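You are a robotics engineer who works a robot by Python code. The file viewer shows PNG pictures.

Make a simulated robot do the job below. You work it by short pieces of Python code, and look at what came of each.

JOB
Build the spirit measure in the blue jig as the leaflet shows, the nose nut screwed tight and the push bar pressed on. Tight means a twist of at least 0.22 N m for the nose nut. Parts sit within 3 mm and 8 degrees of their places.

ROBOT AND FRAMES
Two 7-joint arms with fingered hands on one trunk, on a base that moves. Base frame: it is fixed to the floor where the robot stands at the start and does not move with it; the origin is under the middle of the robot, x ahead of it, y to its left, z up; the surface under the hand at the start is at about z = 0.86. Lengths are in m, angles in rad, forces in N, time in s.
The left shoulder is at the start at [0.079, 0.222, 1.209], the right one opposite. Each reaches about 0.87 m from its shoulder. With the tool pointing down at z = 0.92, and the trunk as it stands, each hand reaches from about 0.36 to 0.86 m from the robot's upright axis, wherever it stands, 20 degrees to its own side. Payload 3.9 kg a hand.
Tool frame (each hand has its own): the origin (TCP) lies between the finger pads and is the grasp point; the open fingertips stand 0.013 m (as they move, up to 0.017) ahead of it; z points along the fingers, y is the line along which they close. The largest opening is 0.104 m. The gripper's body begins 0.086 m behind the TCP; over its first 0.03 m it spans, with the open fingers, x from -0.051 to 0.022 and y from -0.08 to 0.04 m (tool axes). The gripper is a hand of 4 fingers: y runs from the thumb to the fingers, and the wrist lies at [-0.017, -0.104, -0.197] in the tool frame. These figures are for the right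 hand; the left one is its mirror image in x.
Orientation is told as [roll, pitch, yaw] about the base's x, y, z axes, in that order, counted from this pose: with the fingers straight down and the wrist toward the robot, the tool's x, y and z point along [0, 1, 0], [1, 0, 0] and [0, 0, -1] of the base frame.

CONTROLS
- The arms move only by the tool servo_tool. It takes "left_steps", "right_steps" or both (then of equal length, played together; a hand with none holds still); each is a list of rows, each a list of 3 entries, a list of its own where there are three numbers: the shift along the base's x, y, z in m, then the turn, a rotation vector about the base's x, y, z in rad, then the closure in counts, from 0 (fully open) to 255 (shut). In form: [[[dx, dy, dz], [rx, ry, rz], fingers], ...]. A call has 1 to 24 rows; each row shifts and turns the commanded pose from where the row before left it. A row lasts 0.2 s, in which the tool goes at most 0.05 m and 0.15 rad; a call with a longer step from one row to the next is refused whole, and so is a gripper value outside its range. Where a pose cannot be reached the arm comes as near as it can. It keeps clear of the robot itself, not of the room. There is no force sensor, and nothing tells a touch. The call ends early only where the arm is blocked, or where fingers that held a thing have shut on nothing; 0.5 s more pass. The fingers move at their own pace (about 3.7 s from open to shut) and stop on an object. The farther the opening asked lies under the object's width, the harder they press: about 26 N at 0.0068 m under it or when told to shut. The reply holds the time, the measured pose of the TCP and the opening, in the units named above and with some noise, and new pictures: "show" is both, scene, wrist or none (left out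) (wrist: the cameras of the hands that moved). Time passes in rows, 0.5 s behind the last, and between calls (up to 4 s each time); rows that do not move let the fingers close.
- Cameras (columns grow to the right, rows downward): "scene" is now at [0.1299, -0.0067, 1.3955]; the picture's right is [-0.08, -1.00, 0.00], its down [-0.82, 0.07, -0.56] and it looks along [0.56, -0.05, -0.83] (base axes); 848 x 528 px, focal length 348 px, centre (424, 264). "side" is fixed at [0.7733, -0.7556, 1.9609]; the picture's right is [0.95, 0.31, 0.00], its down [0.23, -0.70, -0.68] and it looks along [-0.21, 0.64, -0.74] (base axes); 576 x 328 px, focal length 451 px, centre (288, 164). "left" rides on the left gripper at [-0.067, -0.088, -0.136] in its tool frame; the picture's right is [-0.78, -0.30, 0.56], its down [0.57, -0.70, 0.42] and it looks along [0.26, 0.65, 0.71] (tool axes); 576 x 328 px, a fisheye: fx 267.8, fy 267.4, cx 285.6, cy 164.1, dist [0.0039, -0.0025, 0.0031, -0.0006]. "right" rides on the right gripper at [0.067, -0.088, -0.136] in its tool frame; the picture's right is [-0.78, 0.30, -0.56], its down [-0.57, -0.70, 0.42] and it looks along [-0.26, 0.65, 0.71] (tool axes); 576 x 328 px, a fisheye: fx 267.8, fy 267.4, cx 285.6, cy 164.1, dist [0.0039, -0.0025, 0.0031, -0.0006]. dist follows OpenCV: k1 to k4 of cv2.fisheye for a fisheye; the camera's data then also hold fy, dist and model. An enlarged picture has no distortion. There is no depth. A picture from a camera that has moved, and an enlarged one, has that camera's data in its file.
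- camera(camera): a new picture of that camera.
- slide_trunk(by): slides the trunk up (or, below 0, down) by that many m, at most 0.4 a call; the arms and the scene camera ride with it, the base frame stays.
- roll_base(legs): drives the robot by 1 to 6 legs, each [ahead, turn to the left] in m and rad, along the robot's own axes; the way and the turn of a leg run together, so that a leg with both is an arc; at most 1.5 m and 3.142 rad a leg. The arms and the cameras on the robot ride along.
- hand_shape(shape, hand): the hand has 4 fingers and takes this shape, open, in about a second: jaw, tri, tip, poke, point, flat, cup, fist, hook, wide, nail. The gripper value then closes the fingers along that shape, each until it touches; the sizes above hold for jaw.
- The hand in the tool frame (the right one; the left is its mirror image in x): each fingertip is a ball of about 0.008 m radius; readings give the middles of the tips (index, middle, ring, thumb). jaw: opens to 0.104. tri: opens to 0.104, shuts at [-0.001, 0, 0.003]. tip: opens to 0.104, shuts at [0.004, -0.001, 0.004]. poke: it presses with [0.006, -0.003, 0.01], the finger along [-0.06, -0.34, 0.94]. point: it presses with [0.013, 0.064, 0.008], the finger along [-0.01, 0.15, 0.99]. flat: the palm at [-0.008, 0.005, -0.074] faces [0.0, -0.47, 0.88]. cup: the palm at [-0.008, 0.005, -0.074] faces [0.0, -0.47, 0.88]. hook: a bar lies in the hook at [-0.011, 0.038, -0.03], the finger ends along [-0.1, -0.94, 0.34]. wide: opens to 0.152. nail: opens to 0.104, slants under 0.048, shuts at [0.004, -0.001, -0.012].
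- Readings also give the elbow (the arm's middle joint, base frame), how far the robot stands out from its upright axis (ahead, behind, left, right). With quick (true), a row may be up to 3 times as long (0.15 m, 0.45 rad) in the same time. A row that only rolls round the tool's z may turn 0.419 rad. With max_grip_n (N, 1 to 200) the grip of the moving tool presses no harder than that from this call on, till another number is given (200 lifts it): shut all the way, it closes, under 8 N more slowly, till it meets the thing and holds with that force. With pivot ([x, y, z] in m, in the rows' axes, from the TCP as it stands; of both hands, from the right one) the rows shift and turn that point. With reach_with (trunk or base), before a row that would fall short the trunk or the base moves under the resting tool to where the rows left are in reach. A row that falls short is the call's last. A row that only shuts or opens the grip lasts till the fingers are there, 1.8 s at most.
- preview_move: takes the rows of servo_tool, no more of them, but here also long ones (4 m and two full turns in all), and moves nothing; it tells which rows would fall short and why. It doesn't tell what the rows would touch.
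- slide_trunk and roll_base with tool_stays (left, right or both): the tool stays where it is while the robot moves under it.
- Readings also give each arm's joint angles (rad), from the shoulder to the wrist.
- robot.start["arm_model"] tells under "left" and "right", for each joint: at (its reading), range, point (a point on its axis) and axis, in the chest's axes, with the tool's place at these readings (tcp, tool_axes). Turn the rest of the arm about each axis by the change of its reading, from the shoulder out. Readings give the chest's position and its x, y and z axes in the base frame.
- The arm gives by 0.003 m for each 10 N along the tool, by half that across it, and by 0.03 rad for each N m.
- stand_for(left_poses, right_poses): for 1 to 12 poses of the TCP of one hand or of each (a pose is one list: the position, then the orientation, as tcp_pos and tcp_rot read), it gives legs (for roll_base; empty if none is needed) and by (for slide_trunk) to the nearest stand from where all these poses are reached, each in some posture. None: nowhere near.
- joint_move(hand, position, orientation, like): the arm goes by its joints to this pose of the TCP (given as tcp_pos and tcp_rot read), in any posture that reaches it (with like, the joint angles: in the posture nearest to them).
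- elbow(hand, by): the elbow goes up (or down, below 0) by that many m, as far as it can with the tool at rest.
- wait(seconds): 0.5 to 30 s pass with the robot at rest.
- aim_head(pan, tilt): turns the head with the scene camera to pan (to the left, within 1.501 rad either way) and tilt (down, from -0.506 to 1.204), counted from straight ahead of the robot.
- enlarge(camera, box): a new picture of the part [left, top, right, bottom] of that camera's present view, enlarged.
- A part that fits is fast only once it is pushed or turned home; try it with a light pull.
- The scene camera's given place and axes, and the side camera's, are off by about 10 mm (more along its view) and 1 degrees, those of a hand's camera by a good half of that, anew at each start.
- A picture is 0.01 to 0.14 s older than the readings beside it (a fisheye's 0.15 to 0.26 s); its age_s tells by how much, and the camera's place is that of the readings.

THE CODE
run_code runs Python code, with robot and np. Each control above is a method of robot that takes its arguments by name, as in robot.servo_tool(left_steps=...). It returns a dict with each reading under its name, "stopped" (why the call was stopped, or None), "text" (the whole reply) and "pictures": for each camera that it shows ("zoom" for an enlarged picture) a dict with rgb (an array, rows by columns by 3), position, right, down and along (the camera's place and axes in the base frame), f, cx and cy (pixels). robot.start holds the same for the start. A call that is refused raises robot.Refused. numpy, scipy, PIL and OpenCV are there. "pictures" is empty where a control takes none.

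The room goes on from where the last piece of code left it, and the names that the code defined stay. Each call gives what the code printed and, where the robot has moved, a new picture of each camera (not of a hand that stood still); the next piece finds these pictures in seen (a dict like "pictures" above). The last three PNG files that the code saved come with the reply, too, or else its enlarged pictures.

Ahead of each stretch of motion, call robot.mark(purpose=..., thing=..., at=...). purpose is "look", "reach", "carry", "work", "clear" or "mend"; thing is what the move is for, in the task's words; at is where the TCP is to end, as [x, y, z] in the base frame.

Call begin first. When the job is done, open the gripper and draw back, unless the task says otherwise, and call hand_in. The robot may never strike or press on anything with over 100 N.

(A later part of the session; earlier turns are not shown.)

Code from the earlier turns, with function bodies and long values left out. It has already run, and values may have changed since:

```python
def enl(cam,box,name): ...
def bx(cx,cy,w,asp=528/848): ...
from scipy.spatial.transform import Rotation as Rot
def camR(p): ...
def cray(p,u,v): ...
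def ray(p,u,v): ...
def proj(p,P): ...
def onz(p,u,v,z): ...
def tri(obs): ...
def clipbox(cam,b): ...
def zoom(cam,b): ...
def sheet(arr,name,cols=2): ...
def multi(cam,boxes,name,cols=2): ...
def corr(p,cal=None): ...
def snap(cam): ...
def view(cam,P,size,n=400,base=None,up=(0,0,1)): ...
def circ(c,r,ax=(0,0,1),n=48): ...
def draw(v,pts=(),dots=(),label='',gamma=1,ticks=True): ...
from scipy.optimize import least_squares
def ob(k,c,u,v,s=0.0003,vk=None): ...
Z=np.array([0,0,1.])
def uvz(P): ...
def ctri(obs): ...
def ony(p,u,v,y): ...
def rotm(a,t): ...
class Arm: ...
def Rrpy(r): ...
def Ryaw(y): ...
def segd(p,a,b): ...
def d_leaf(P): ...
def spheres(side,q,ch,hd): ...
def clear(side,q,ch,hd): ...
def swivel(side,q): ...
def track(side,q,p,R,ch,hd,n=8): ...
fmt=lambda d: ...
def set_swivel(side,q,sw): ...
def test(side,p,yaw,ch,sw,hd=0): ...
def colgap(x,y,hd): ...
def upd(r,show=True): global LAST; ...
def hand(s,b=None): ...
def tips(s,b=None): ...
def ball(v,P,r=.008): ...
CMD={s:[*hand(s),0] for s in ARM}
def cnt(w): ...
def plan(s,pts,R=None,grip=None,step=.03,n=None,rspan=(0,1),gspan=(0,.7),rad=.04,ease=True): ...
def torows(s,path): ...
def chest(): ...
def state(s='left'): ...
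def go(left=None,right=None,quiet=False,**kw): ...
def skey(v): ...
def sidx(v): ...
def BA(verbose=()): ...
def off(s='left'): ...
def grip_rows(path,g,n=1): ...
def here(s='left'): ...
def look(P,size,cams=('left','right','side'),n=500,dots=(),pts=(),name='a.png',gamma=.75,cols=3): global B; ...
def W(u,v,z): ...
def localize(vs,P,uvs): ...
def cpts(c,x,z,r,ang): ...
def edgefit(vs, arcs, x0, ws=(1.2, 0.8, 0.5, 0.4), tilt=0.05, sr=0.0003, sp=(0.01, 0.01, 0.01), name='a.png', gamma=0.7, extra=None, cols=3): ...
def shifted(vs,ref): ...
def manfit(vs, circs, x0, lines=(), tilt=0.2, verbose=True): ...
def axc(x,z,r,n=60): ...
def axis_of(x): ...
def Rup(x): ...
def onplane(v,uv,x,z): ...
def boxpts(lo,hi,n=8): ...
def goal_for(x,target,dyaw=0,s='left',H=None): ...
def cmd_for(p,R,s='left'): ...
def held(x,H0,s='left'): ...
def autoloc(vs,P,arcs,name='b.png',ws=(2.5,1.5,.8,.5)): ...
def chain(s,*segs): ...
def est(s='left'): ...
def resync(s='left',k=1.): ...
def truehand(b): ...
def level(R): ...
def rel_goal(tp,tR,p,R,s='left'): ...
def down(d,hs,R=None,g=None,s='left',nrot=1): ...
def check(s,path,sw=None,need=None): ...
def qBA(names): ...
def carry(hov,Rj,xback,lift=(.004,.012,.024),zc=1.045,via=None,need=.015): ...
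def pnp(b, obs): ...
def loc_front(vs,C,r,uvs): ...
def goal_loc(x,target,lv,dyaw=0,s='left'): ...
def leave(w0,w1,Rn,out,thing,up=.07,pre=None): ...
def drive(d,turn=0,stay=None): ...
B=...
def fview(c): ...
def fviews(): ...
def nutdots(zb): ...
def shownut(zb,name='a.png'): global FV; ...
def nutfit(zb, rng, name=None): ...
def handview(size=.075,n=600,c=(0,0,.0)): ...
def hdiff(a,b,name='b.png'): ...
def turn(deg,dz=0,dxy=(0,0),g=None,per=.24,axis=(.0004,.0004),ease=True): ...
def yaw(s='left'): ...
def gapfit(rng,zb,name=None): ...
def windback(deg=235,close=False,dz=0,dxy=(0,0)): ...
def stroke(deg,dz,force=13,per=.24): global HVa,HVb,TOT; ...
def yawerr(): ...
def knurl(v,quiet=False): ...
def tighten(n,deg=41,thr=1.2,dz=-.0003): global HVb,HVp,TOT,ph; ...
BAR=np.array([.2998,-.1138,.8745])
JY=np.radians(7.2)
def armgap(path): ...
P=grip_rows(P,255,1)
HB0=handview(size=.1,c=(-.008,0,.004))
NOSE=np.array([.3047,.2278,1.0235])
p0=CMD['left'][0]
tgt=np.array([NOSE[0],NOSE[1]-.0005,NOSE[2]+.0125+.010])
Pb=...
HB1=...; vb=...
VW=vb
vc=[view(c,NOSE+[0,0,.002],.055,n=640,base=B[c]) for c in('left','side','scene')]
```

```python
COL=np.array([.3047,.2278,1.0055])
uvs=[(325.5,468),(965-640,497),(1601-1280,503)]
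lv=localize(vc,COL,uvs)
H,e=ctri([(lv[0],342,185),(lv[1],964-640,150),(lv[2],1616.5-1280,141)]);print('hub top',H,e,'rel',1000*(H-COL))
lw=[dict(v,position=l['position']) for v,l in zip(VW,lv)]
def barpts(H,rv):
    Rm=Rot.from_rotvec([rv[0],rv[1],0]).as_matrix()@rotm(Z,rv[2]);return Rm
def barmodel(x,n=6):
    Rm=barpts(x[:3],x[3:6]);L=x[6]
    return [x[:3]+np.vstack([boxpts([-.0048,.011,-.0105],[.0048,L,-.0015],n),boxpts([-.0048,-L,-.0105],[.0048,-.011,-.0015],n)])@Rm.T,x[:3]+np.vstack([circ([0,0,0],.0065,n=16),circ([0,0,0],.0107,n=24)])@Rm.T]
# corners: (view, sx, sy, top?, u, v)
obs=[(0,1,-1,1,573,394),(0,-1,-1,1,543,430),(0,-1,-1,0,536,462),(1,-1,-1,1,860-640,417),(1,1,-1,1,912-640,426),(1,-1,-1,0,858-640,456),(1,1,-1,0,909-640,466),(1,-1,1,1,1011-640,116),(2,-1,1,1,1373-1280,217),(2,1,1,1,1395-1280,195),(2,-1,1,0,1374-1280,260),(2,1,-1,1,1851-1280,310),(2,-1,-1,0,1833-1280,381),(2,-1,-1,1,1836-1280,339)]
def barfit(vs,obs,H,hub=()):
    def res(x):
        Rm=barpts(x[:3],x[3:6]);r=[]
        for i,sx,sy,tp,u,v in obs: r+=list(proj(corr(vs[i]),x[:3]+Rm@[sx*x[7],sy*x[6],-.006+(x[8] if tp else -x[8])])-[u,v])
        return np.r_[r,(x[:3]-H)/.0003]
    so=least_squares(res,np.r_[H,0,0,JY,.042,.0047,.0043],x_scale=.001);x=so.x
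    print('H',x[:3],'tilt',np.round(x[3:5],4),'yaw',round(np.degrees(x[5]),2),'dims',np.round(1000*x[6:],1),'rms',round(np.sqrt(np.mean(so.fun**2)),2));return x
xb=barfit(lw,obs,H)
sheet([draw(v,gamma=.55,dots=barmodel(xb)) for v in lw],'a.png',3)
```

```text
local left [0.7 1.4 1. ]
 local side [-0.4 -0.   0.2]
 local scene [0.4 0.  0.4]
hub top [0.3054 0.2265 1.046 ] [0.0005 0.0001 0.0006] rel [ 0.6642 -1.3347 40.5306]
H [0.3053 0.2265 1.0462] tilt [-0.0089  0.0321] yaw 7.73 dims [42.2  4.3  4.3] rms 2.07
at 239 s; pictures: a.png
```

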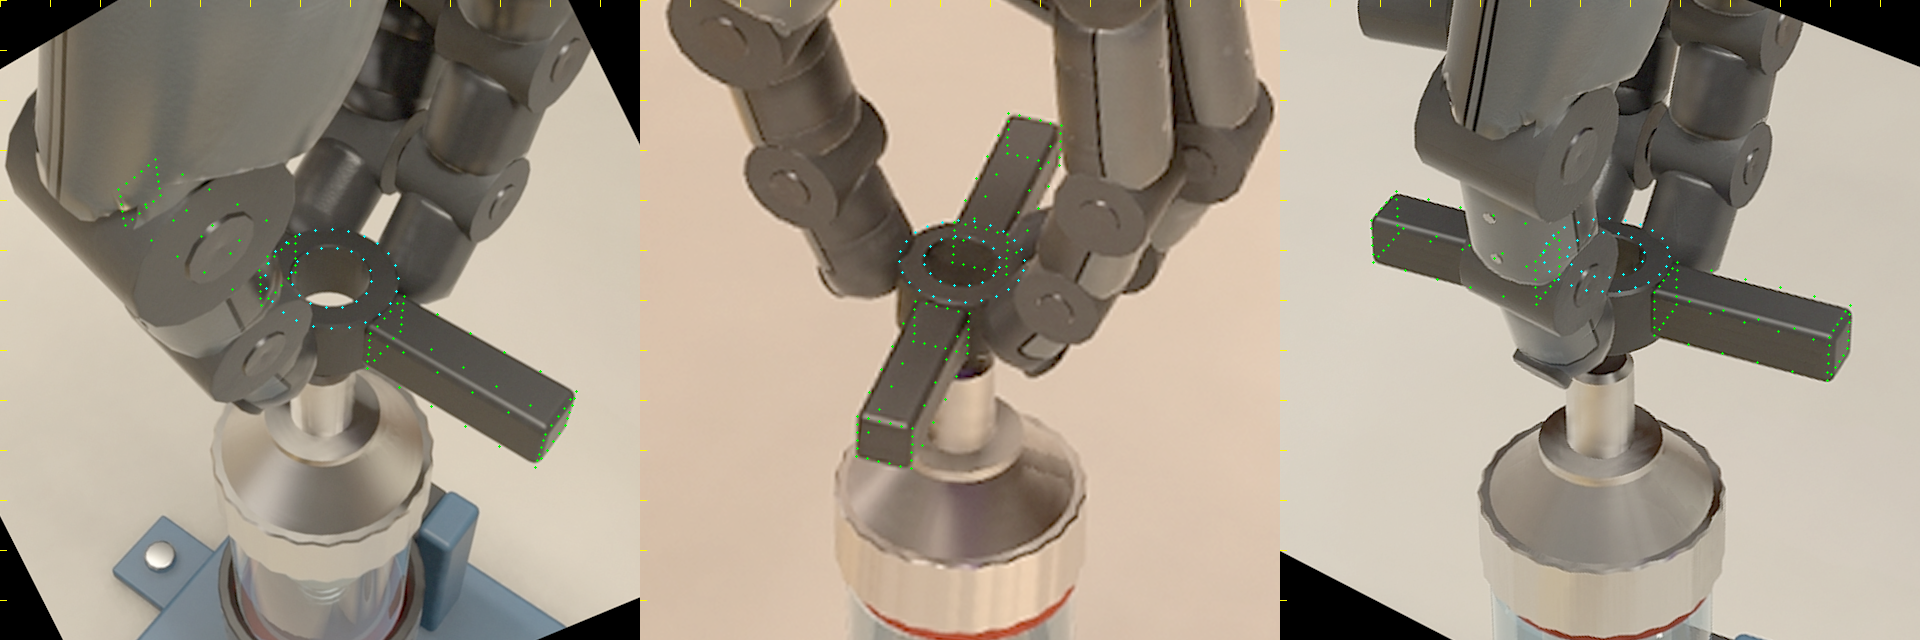

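```python
Rn=Rot.from_rotvec([.005,-.014,-.006]).as_matrix()@CMD['left'][1]
P=down([-.0005,.00135],[.004,.007,.009,.011,.013,.015,.0175],R=Rn)
go(P)
HB2=handview(size=.1,c=(-.008,0,.004));hdiff(HB1,HB2)
vb=look(NOSE+[0,0,-.004],.10,cams=('left','side','scene'),n=640,gamma=.55,cols=3,dots=[circ(NOSE,.005,n=16)])
```

```text
["left joints allow a turn about the tool's z of: [4.014, -1.745]"]
left t 240.3 hand [0.3043 0.2265 1.0287] rpy [ 0.0015 -0.0122  0.1273] | read [0.303, 0.229, 1.027] [-0.001, -0.013, 0.125] | hand-cmd mm [ 0.1 -2.2  0.2] [-0.002   0.0021  0.0077]
   grip 0.0144 [[-0.0083, 0.0142, 0.0044], [0.0114, 0.011, 0.0033], [0.0299, -0.0041, -0.0644], [0.0002, -0.0179, 0.0017]]
   q [ 1.494  1.63  -1.632  2.402  0.906 -1.059  1.468] sw 16 leaf=0.121 wall=0.406 table=0.305 self=0.159 lim=0.111 chest [-0.2252 -0.0019  1.2079] 0.00429997349796068
at 240 s; pictures: scene, left, side, b.png, a.png
```

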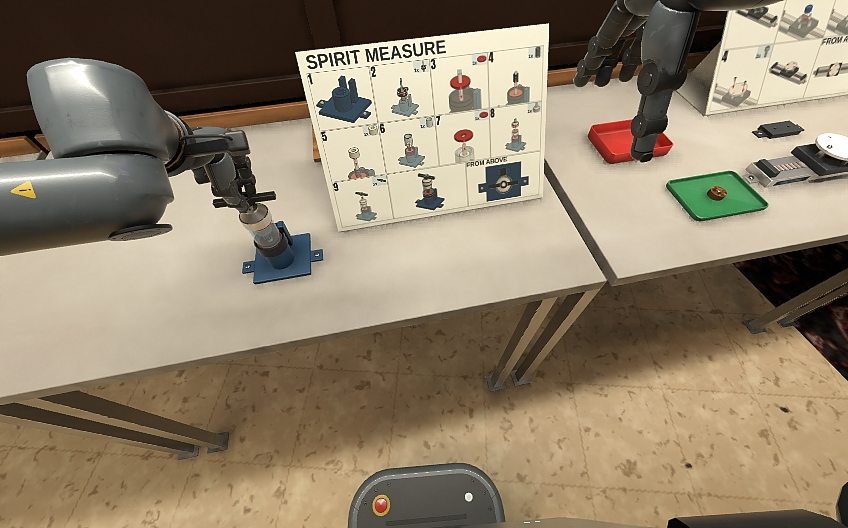

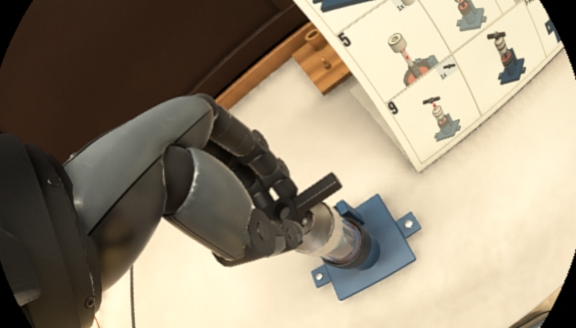

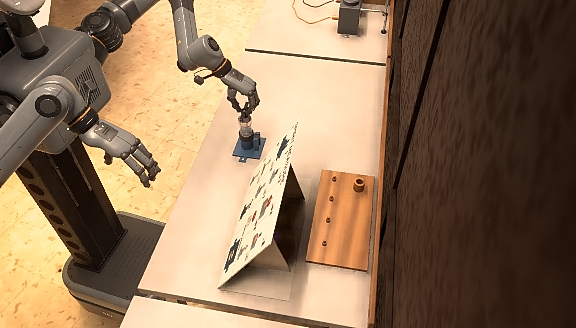

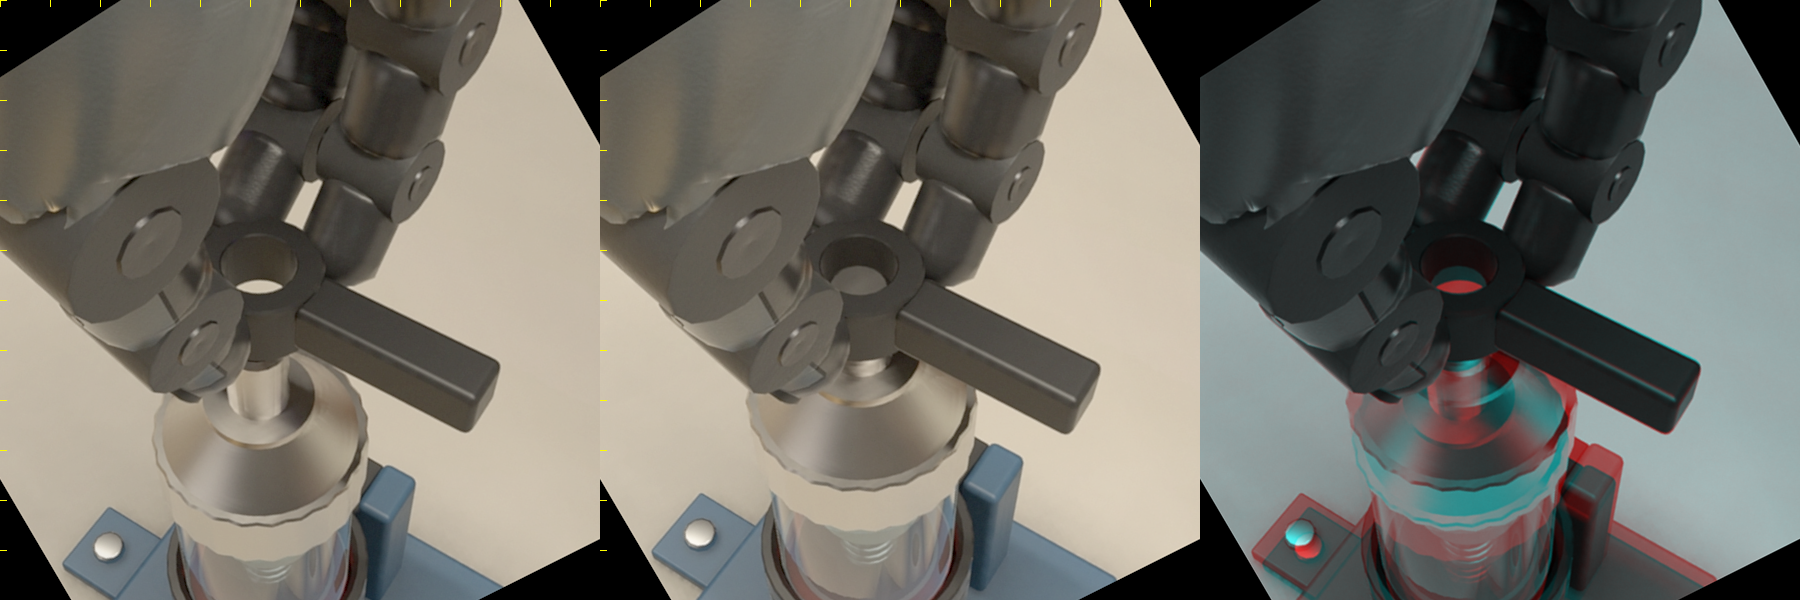

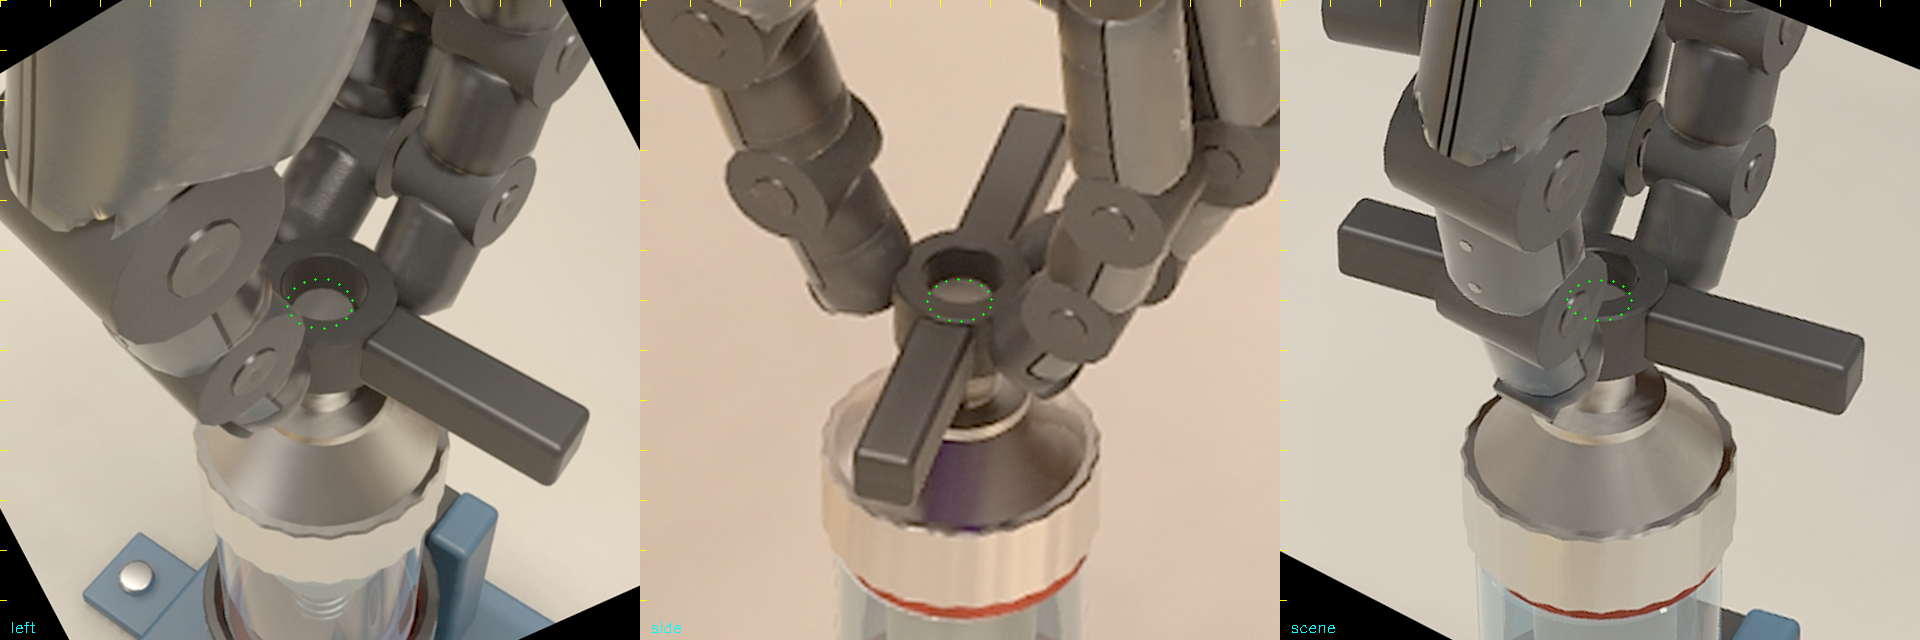

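```python
robot.mark(purpose='work',thing='push bar',at=[.3045,.2278,1.0165])
P=down([0,0],[.001,.003,.005,.007,.009,.0105,.012])
go(P,max_grip_n=24)
HB3=handview(size=.1,c=(-.008,0,.004));hdiff(HB2,HB3)
vb=look(NOSE+[0,0,-.012],.07,cams=('left','side','scene'),n=640,gamma=.55,cols=3,dots=[circ(NOSE,.005,n=16)])
```

```text
["left joints allow a turn about the tool's z of: [4.189, -1.745]"]
left t 242.1 hand [0.3024 0.227  1.0183] rpy [ 0.0018 -0.018   0.127 ] | read [0.3033, 0.2264, 1.0179] [-0.001, -0.018, 0.125] | hand-cmd mm [-1.8 -1.7  1.8] [-0.001  -0.0036  0.0073]
   grip 0.0114 [[-0.008, 0.0134, 0.0039], [0.0114, 0.011, 0.0033], [0.0299, -0.0041, -0.0644], [0.0, -0.0173, 0.0026]]
   q [ 1.468  1.621 -1.641  2.398  0.86  -1.047  1.489] sw 16 leaf=0.119 wall=0.407 table=0.294 self=0.159 lim=0.115 chest [-0.227  -0.0011  1.2069] 0.004399971605663162
at 242 s; pictures: scene, left, side, b.png, a.png
```

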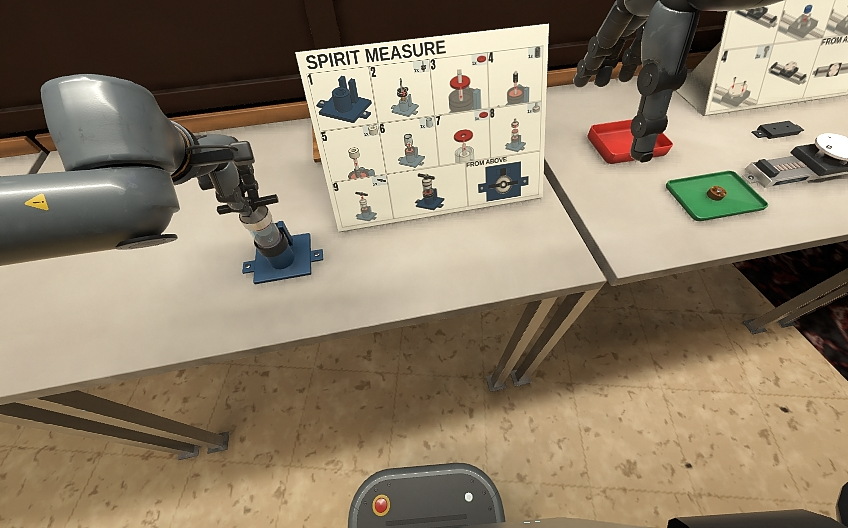

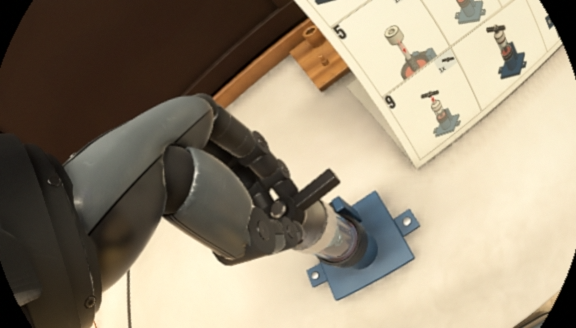

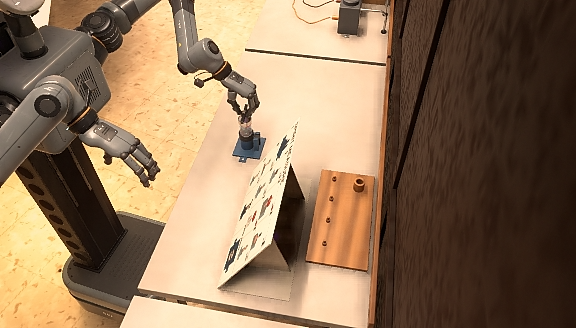

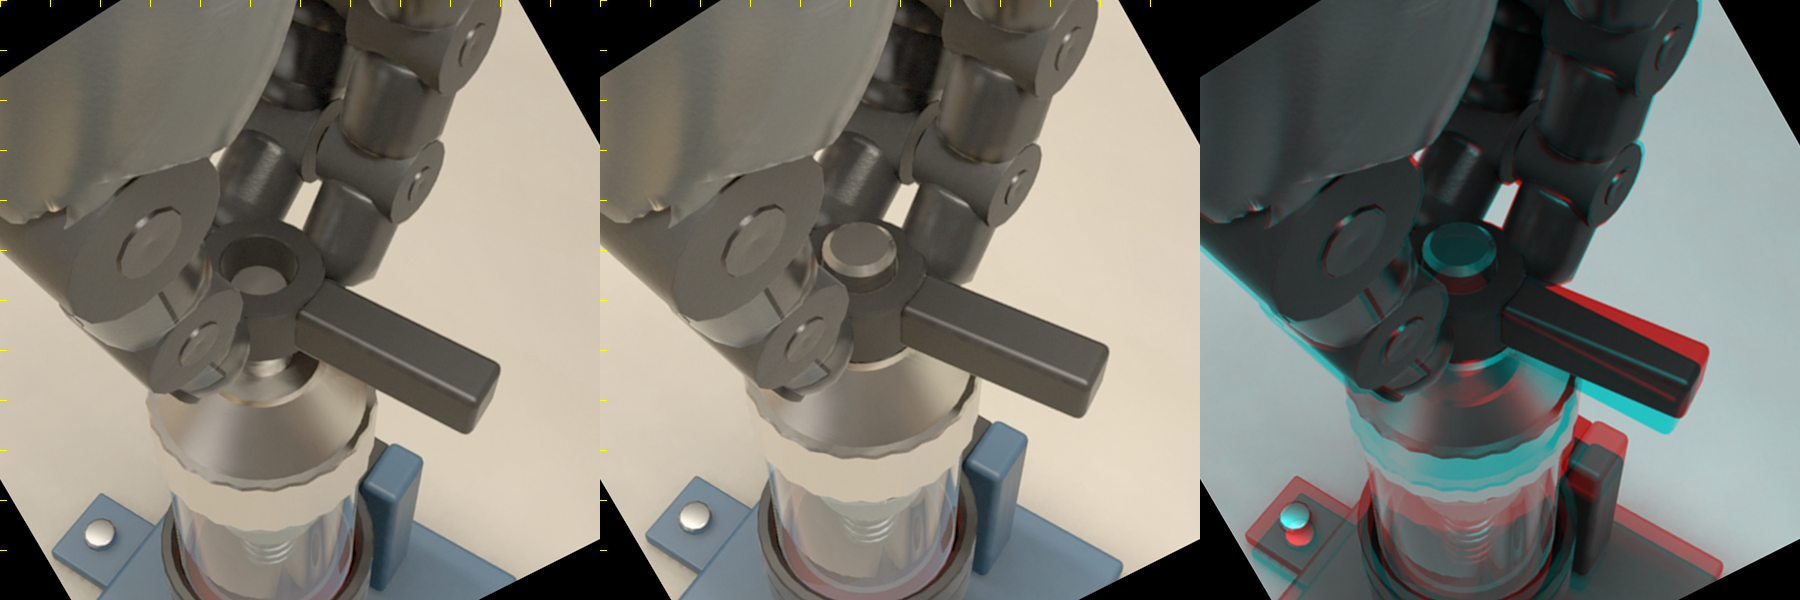

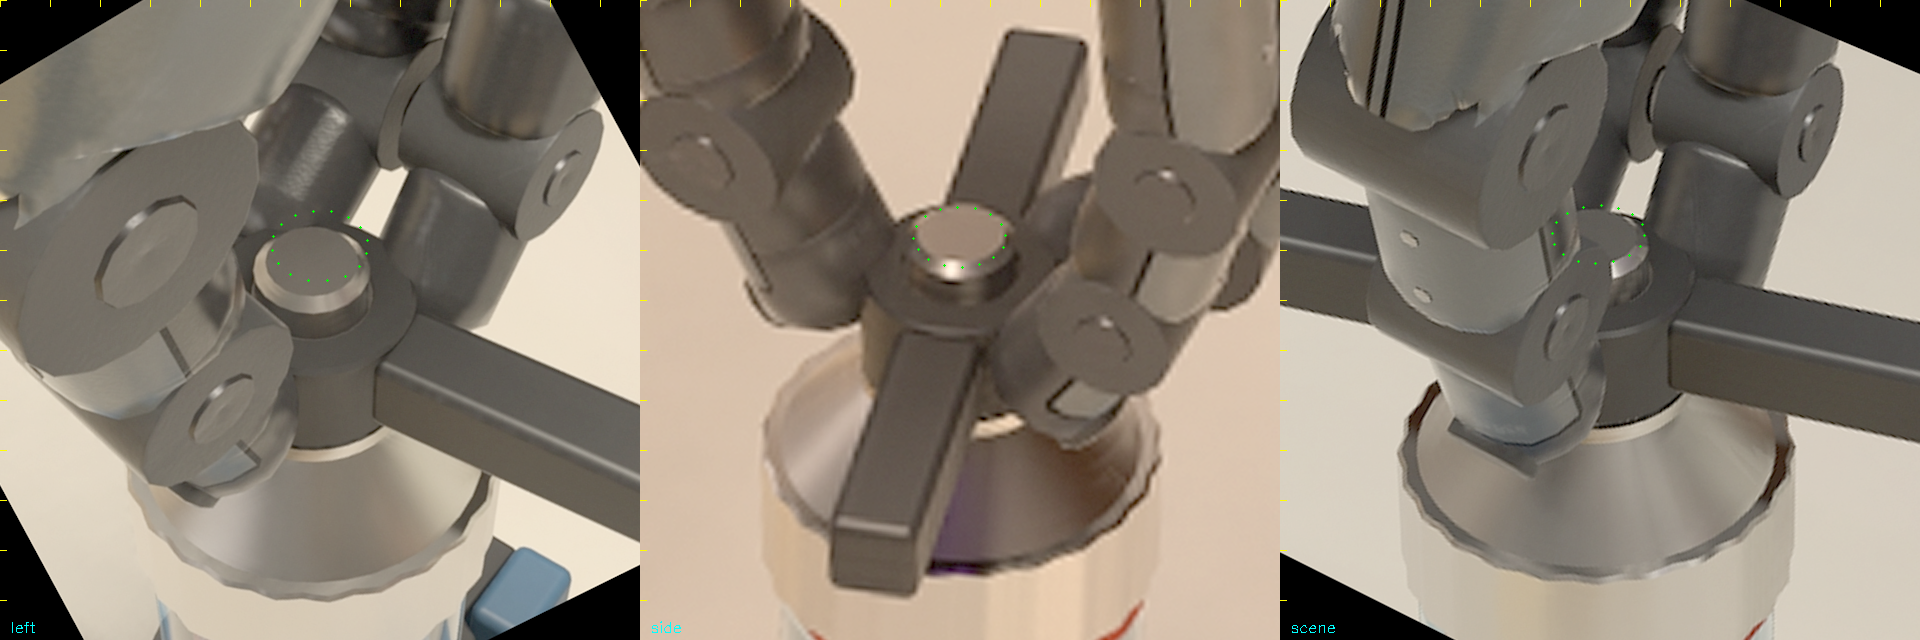

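```python
VW=[view(c,NOSE+[0,0,-.012],.10,n=640,base=B[c]) for c in('left','side','scene')]
sheet([draw(v,gamma=.55,label=v['cam']) for v in VW],'a.png',3)
VG=[view(c,NOSE+[0,0,-.012],.036,n=640,base=B[c]) for c in('left','side','scene')]
sheet([draw(v,gamma=.5,label=v['cam']) for v in VG],'b.png',3)
v=vb[1]
A=onz(corr(v),873-640,523,1.017);B_=onz(corr(v),1047-640,34,1.017);d=B_-A;print(A,B_,np.linalg.norm(d),np.degrees(np.arctan(-d[0]/d[1])))
```

```text
[0.3131 0.1884 1.017 ] [0.2954 0.27   1.017 ] 0.0834992873194643 12.214262367195456
at 242 s; pictures: a.png, b.png
```

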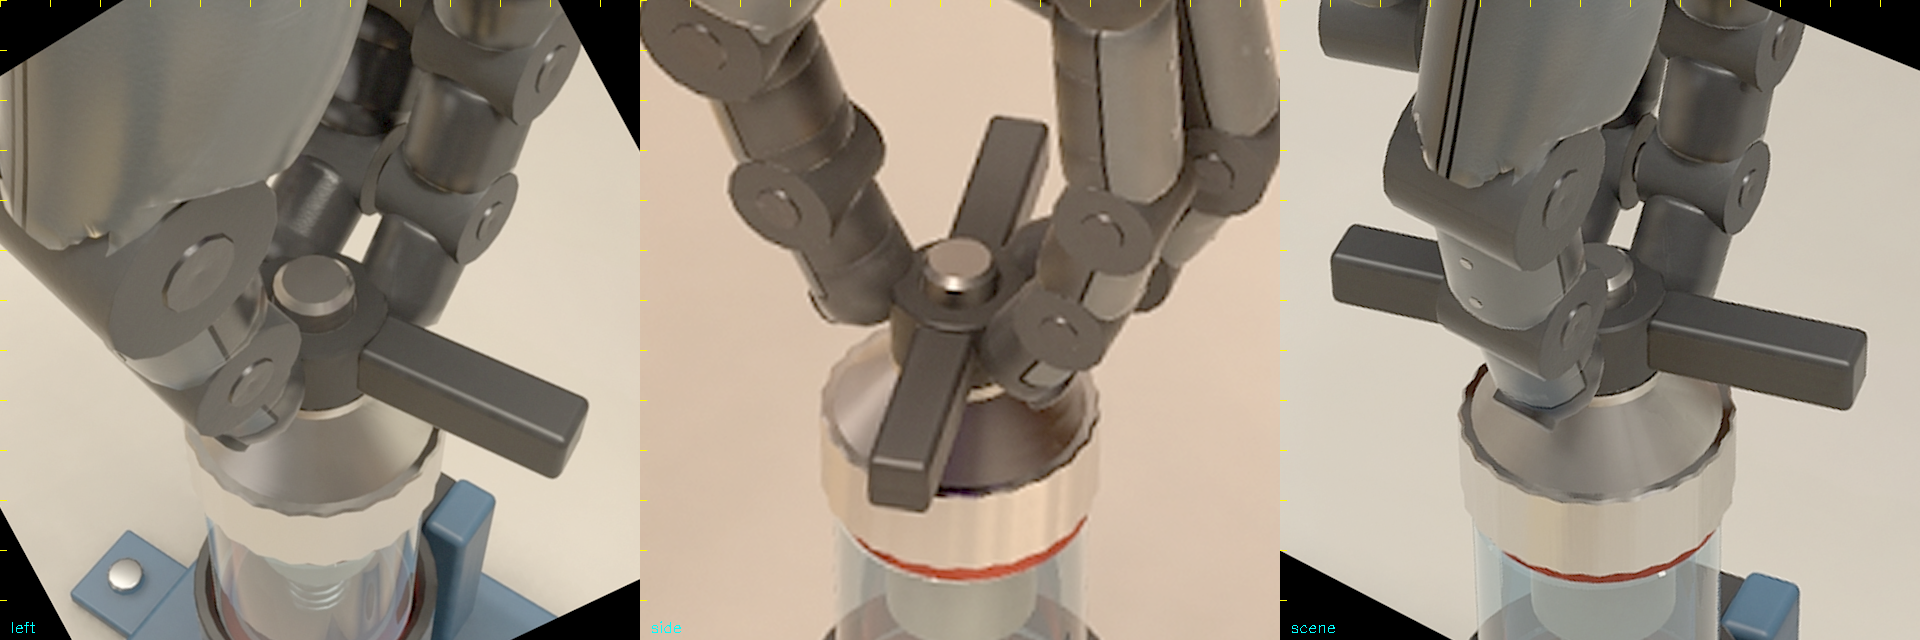

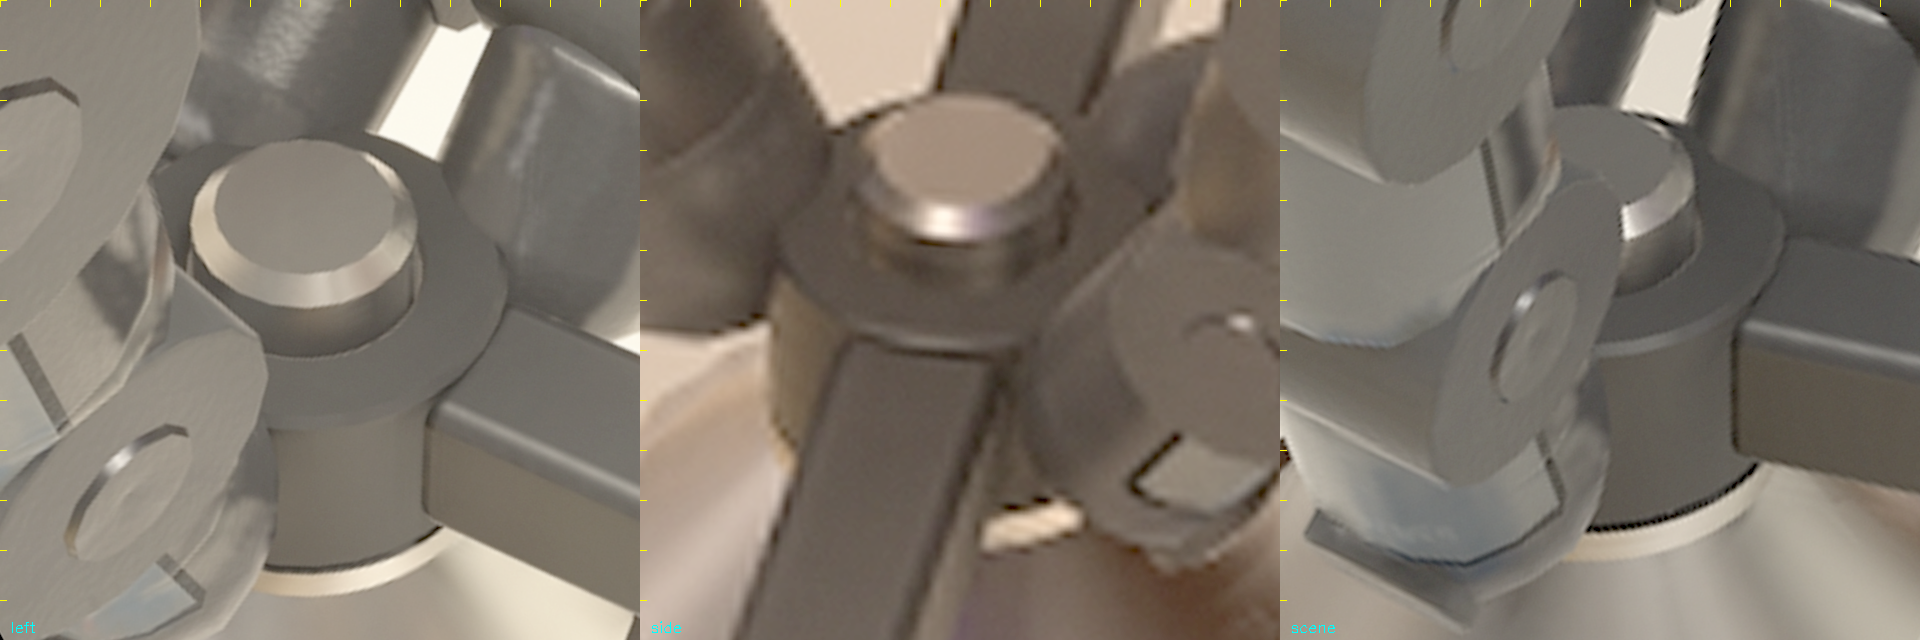

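```python
go(turn(-5.2,per=.05,ease=False,axis=(0,0)))
HB4=handview(size=.1,c=(-.008,0,.004));hdiff(HB3,HB4)
vb=look(NOSE+[0,0,-.012],.07,cams=('left','side','scene'),n=640,gamma=.55,cols=3,dots=[[NOSE+[0,0,-.0068]+t*np.array([-np.sin(JY),np.cos(JY),0]) for t in np.linspace(-.042,.042,21)]])
```

```text
["left joints allow a turn about the tool's z of: [4.014, -1.745]"]
left t 243.0 hand [0.3048 0.2286 1.0182] rpy [ 0.0066 -0.0173  0.0351] | read [0.3032, 0.2288, 1.0166] [0.008, -0.019, 0.036] | hand-cmd mm [ 0.6 -0.   1.7] [ 0.0034 -0.0027  0.0062]
   grip 0.0112 [[-0.008, 0.0137, 0.0042], [0.0118, 0.0102, 0.0032], [0.0299, -0.0041, -0.0644], [-0.0011, -0.0165, 0.0016]]
   q [ 1.461  1.646 -1.639  2.396  0.873 -0.977  1.389] sw 16 leaf=0.116 wall=0.407 table=0.294 self=0.159 lim=0.117 chest [-0.2267 -0.0011  1.2068] 0.004399971605663162
at 243 s; pictures: scene, left, side, b.png, a.png
```

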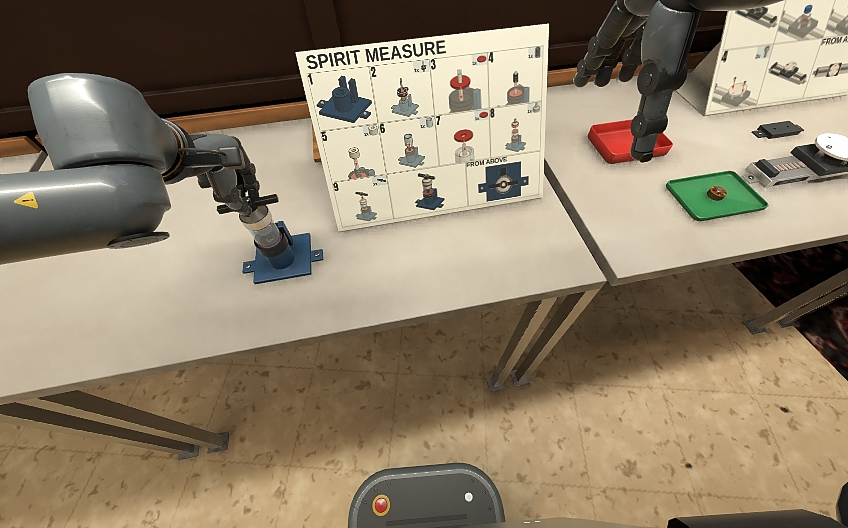

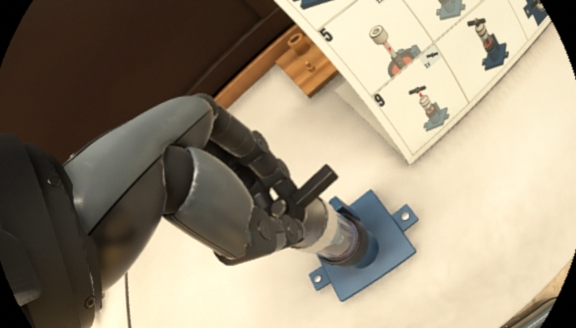

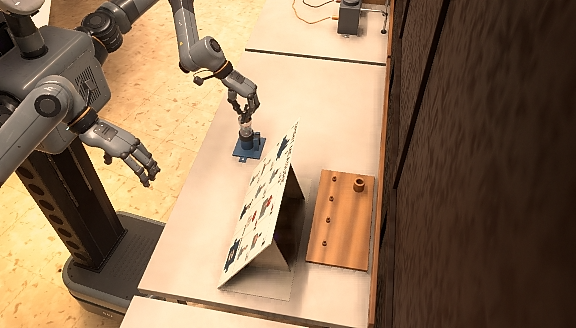

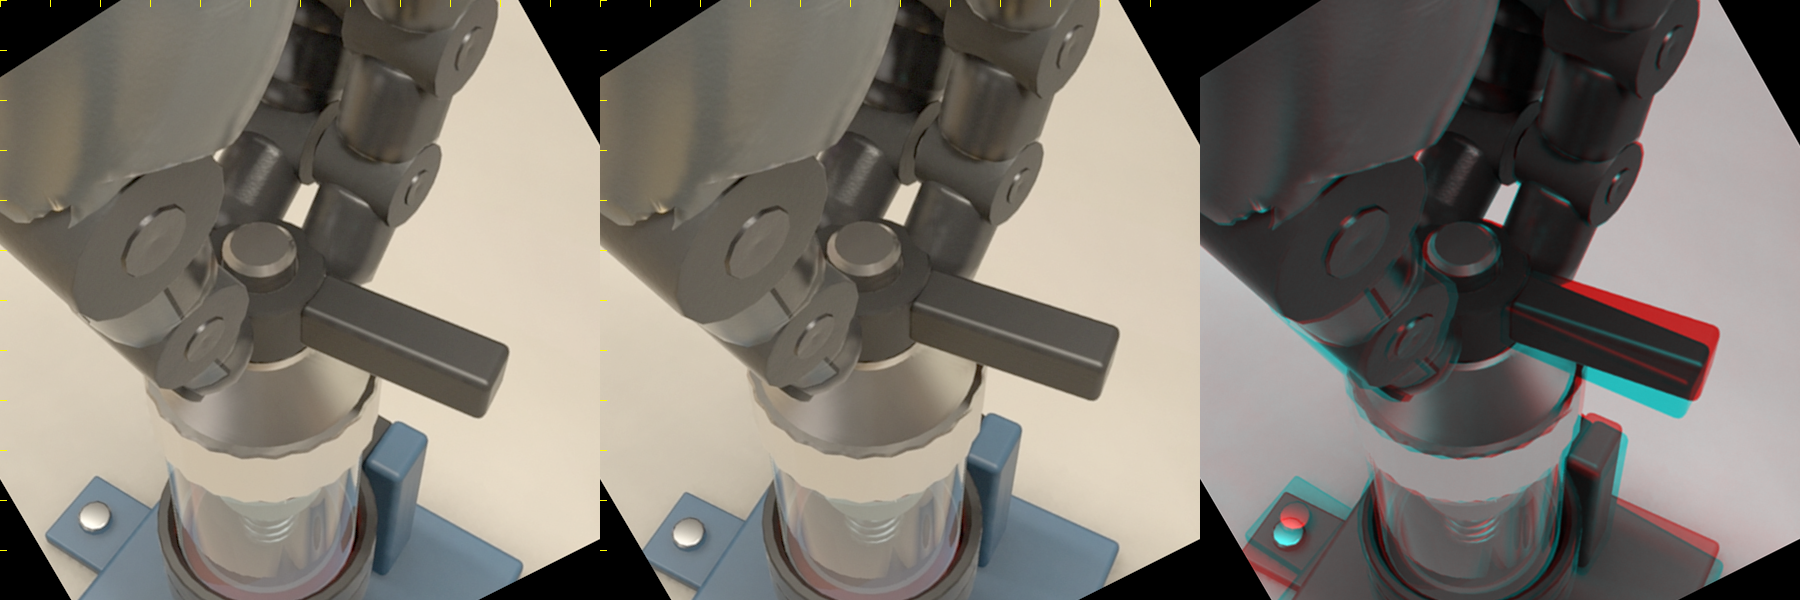

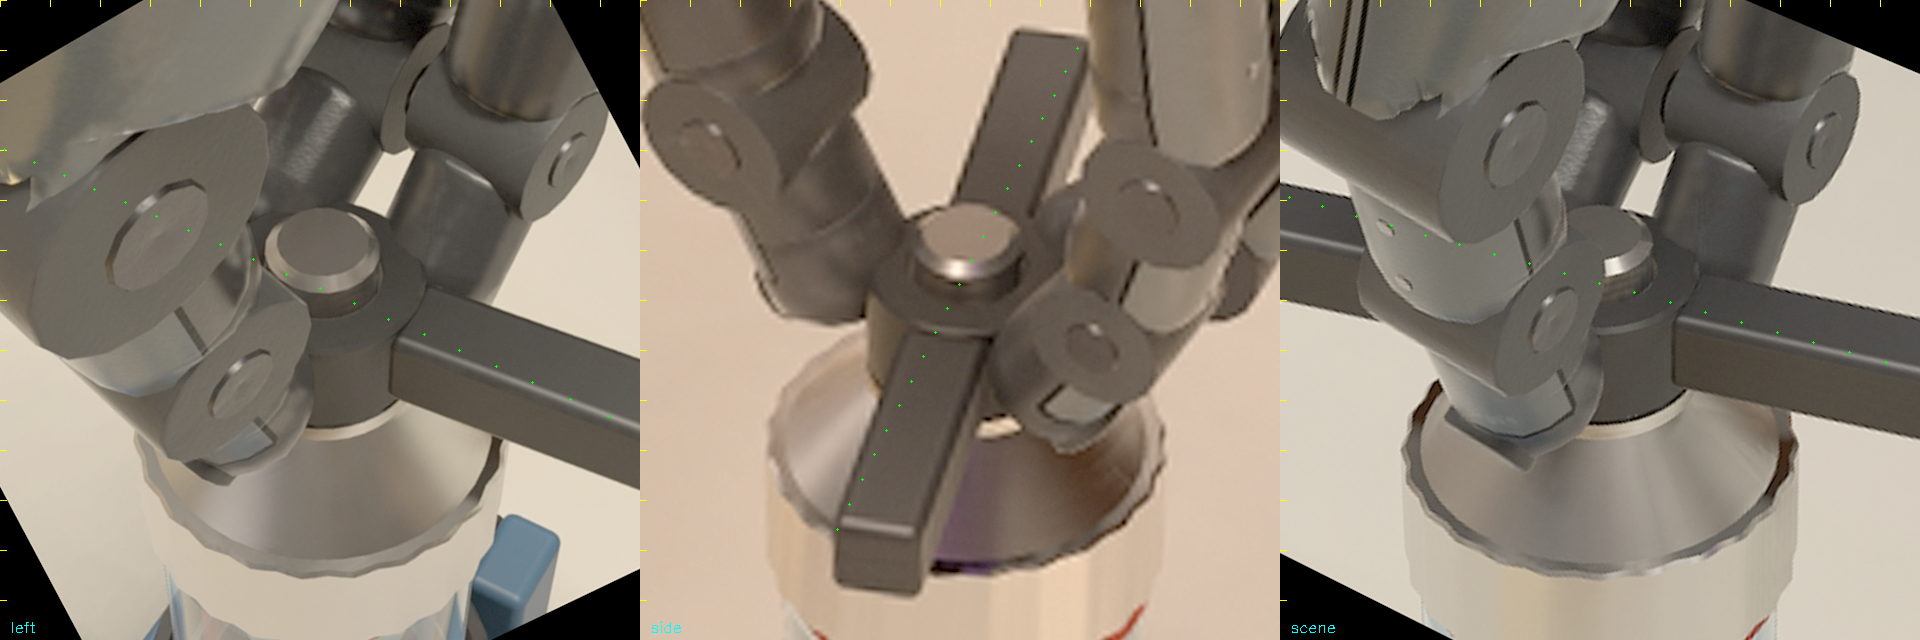

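```python
VJ=[view(c,[.325,.2273,.905],s_,n=640,base=B[c]) for c,s_ in(('left',.16),('scene',.16))]+[view('side',[.335,.231,.922],.06,n=640,base=B['side'])]
sheet([draw(v,gamma=.55,label=v['cam']) for v in VJ],'a.png',3)
v=vb[1]
A=onz(corr(v),878-640,523,1.017);B_=onz(corr(v),1052-640,34,1.017);d=B_-A;print(A,B_,np.linalg.norm(d),np.degrees(np.arctan(-d[0]/d[1])))
```

```text
[0.3136 0.1886 1.017 ] [0.2959 0.2702 1.017 ] 0.0835043902336102 12.198780585760332
at 243 s; pictures: a.png
```

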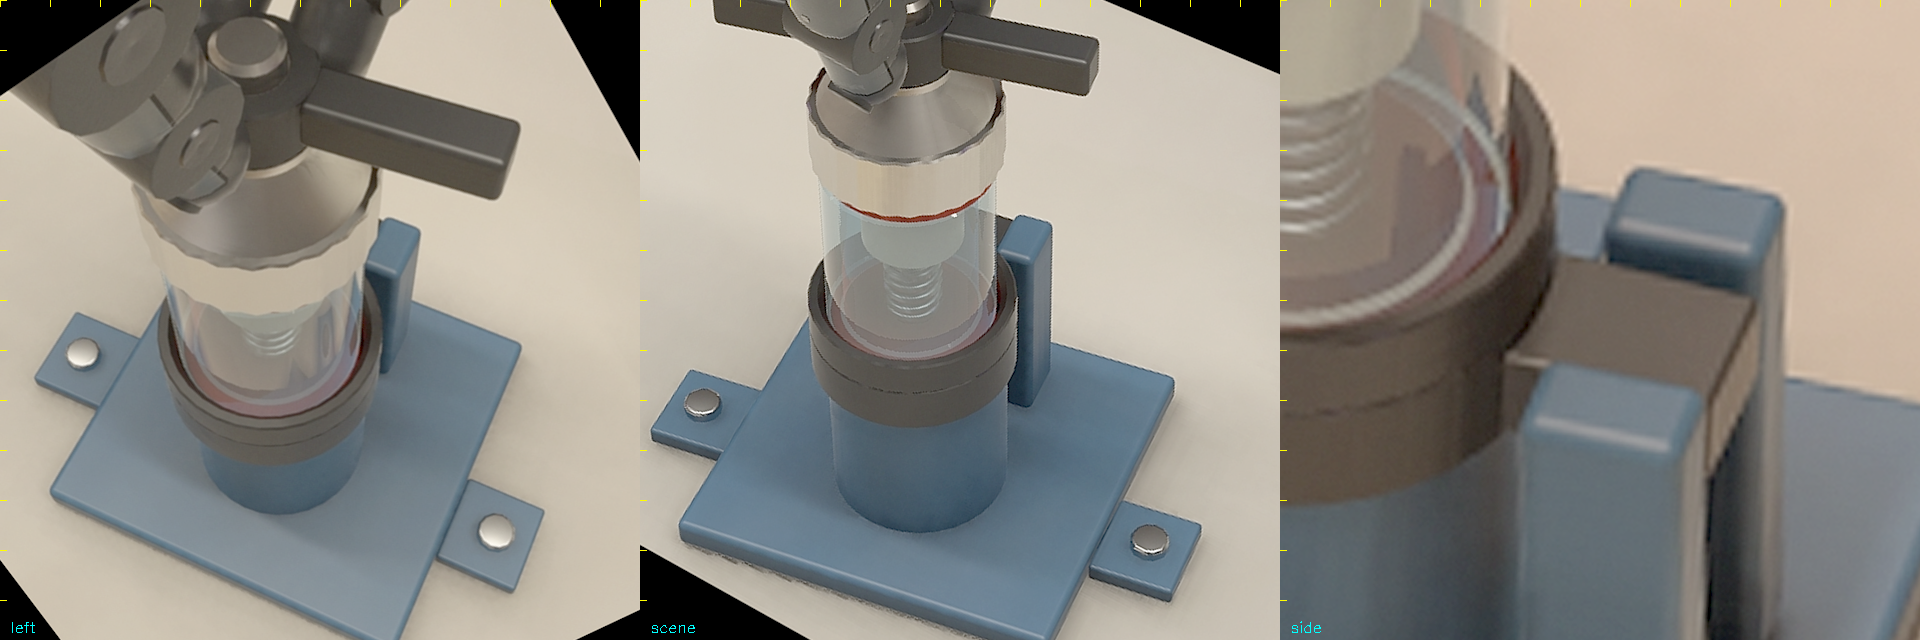

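```python
def head_(v,a,b,z,ax='y'):
    A=onz(corr(v),a[0]%640,a[1],z);B_=onz(corr(v),b[0]%640,b[1],z);d=B_-A
    return round(np.degrees(np.arctan(-d[0]/d[1]) if ax=='y' else np.arctan(d[1]/d[0])),2)
print('screws',head_(VJ[0],(83,353),(496,531),.87),head_(VJ[1],(702,402),(1149,539),.87))
print('bar',head_(VJ[0],(322,68.5),(515,120),1.0165),head_(VJ[1],(955,14),(1094,35),1.0165))
print('lug',head_(VJ[2],(1560,257),(1755,297),.9205,'x'),head_(VJ[2],(1756,299),(1706,396),.9205),'posts',head_(VJ[2],(1778,198),(1672,446),.925))
```

```text
screws 7.25 7.39
bar 12.91 15.73
lug 7.21 3.78 posts 6.98
at 243 s; pictures: none, as the robot has not moved
```

```python
go(turn(-7,per=.05,ease=False,axis=(0,0)))
HB5=handview(size=.1,c=(-.008,0,.004));hdiff(HB4,HB5)
LINE=[[NOSE+[0,0,-.0068]+t*np.array([-np.sin(JY),np.cos(JY),0]) for t in np.linspace(-.042,.042,21)]]
vb=look(NOSE+[0,0,-.012],.07,cams=('left','side','scene'),n=640,gamma=.55,cols=3,dots=LINE)
```

```text
["left joints allow a turn about the tool's z of: [3.84, -1.92]"]
left t 243.9 hand [0.3044 0.2294 1.0192] rpy [ 0.0061 -0.0218 -0.082 ] | read [0.3033, 0.2303, 1.0177] [0.004, -0.024, -0.085] | hand-cmd mm [0.2 0.7 2.7] [ 0.0022 -0.0075  0.0113]
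   grip 0.0111 [[-0.008, 0.0137, 0.0042], [0.0118, 0.0102, 0.0032], [0.0299, -0.0041, -0.0644], [-0.0027, -0.0164, 0.0027]]
   q [ 1.452  1.677 -1.637  2.389  0.906 -0.878  1.25 ] sw 16 leaf=0.112 wall=0.406 table=0.293 self=0.162 lim=0.124 chest [-0.2268 -0.0009  1.2069] 0.00449996962536905
at 244 s; pictures: scene, left, side, b.png, a.png
```

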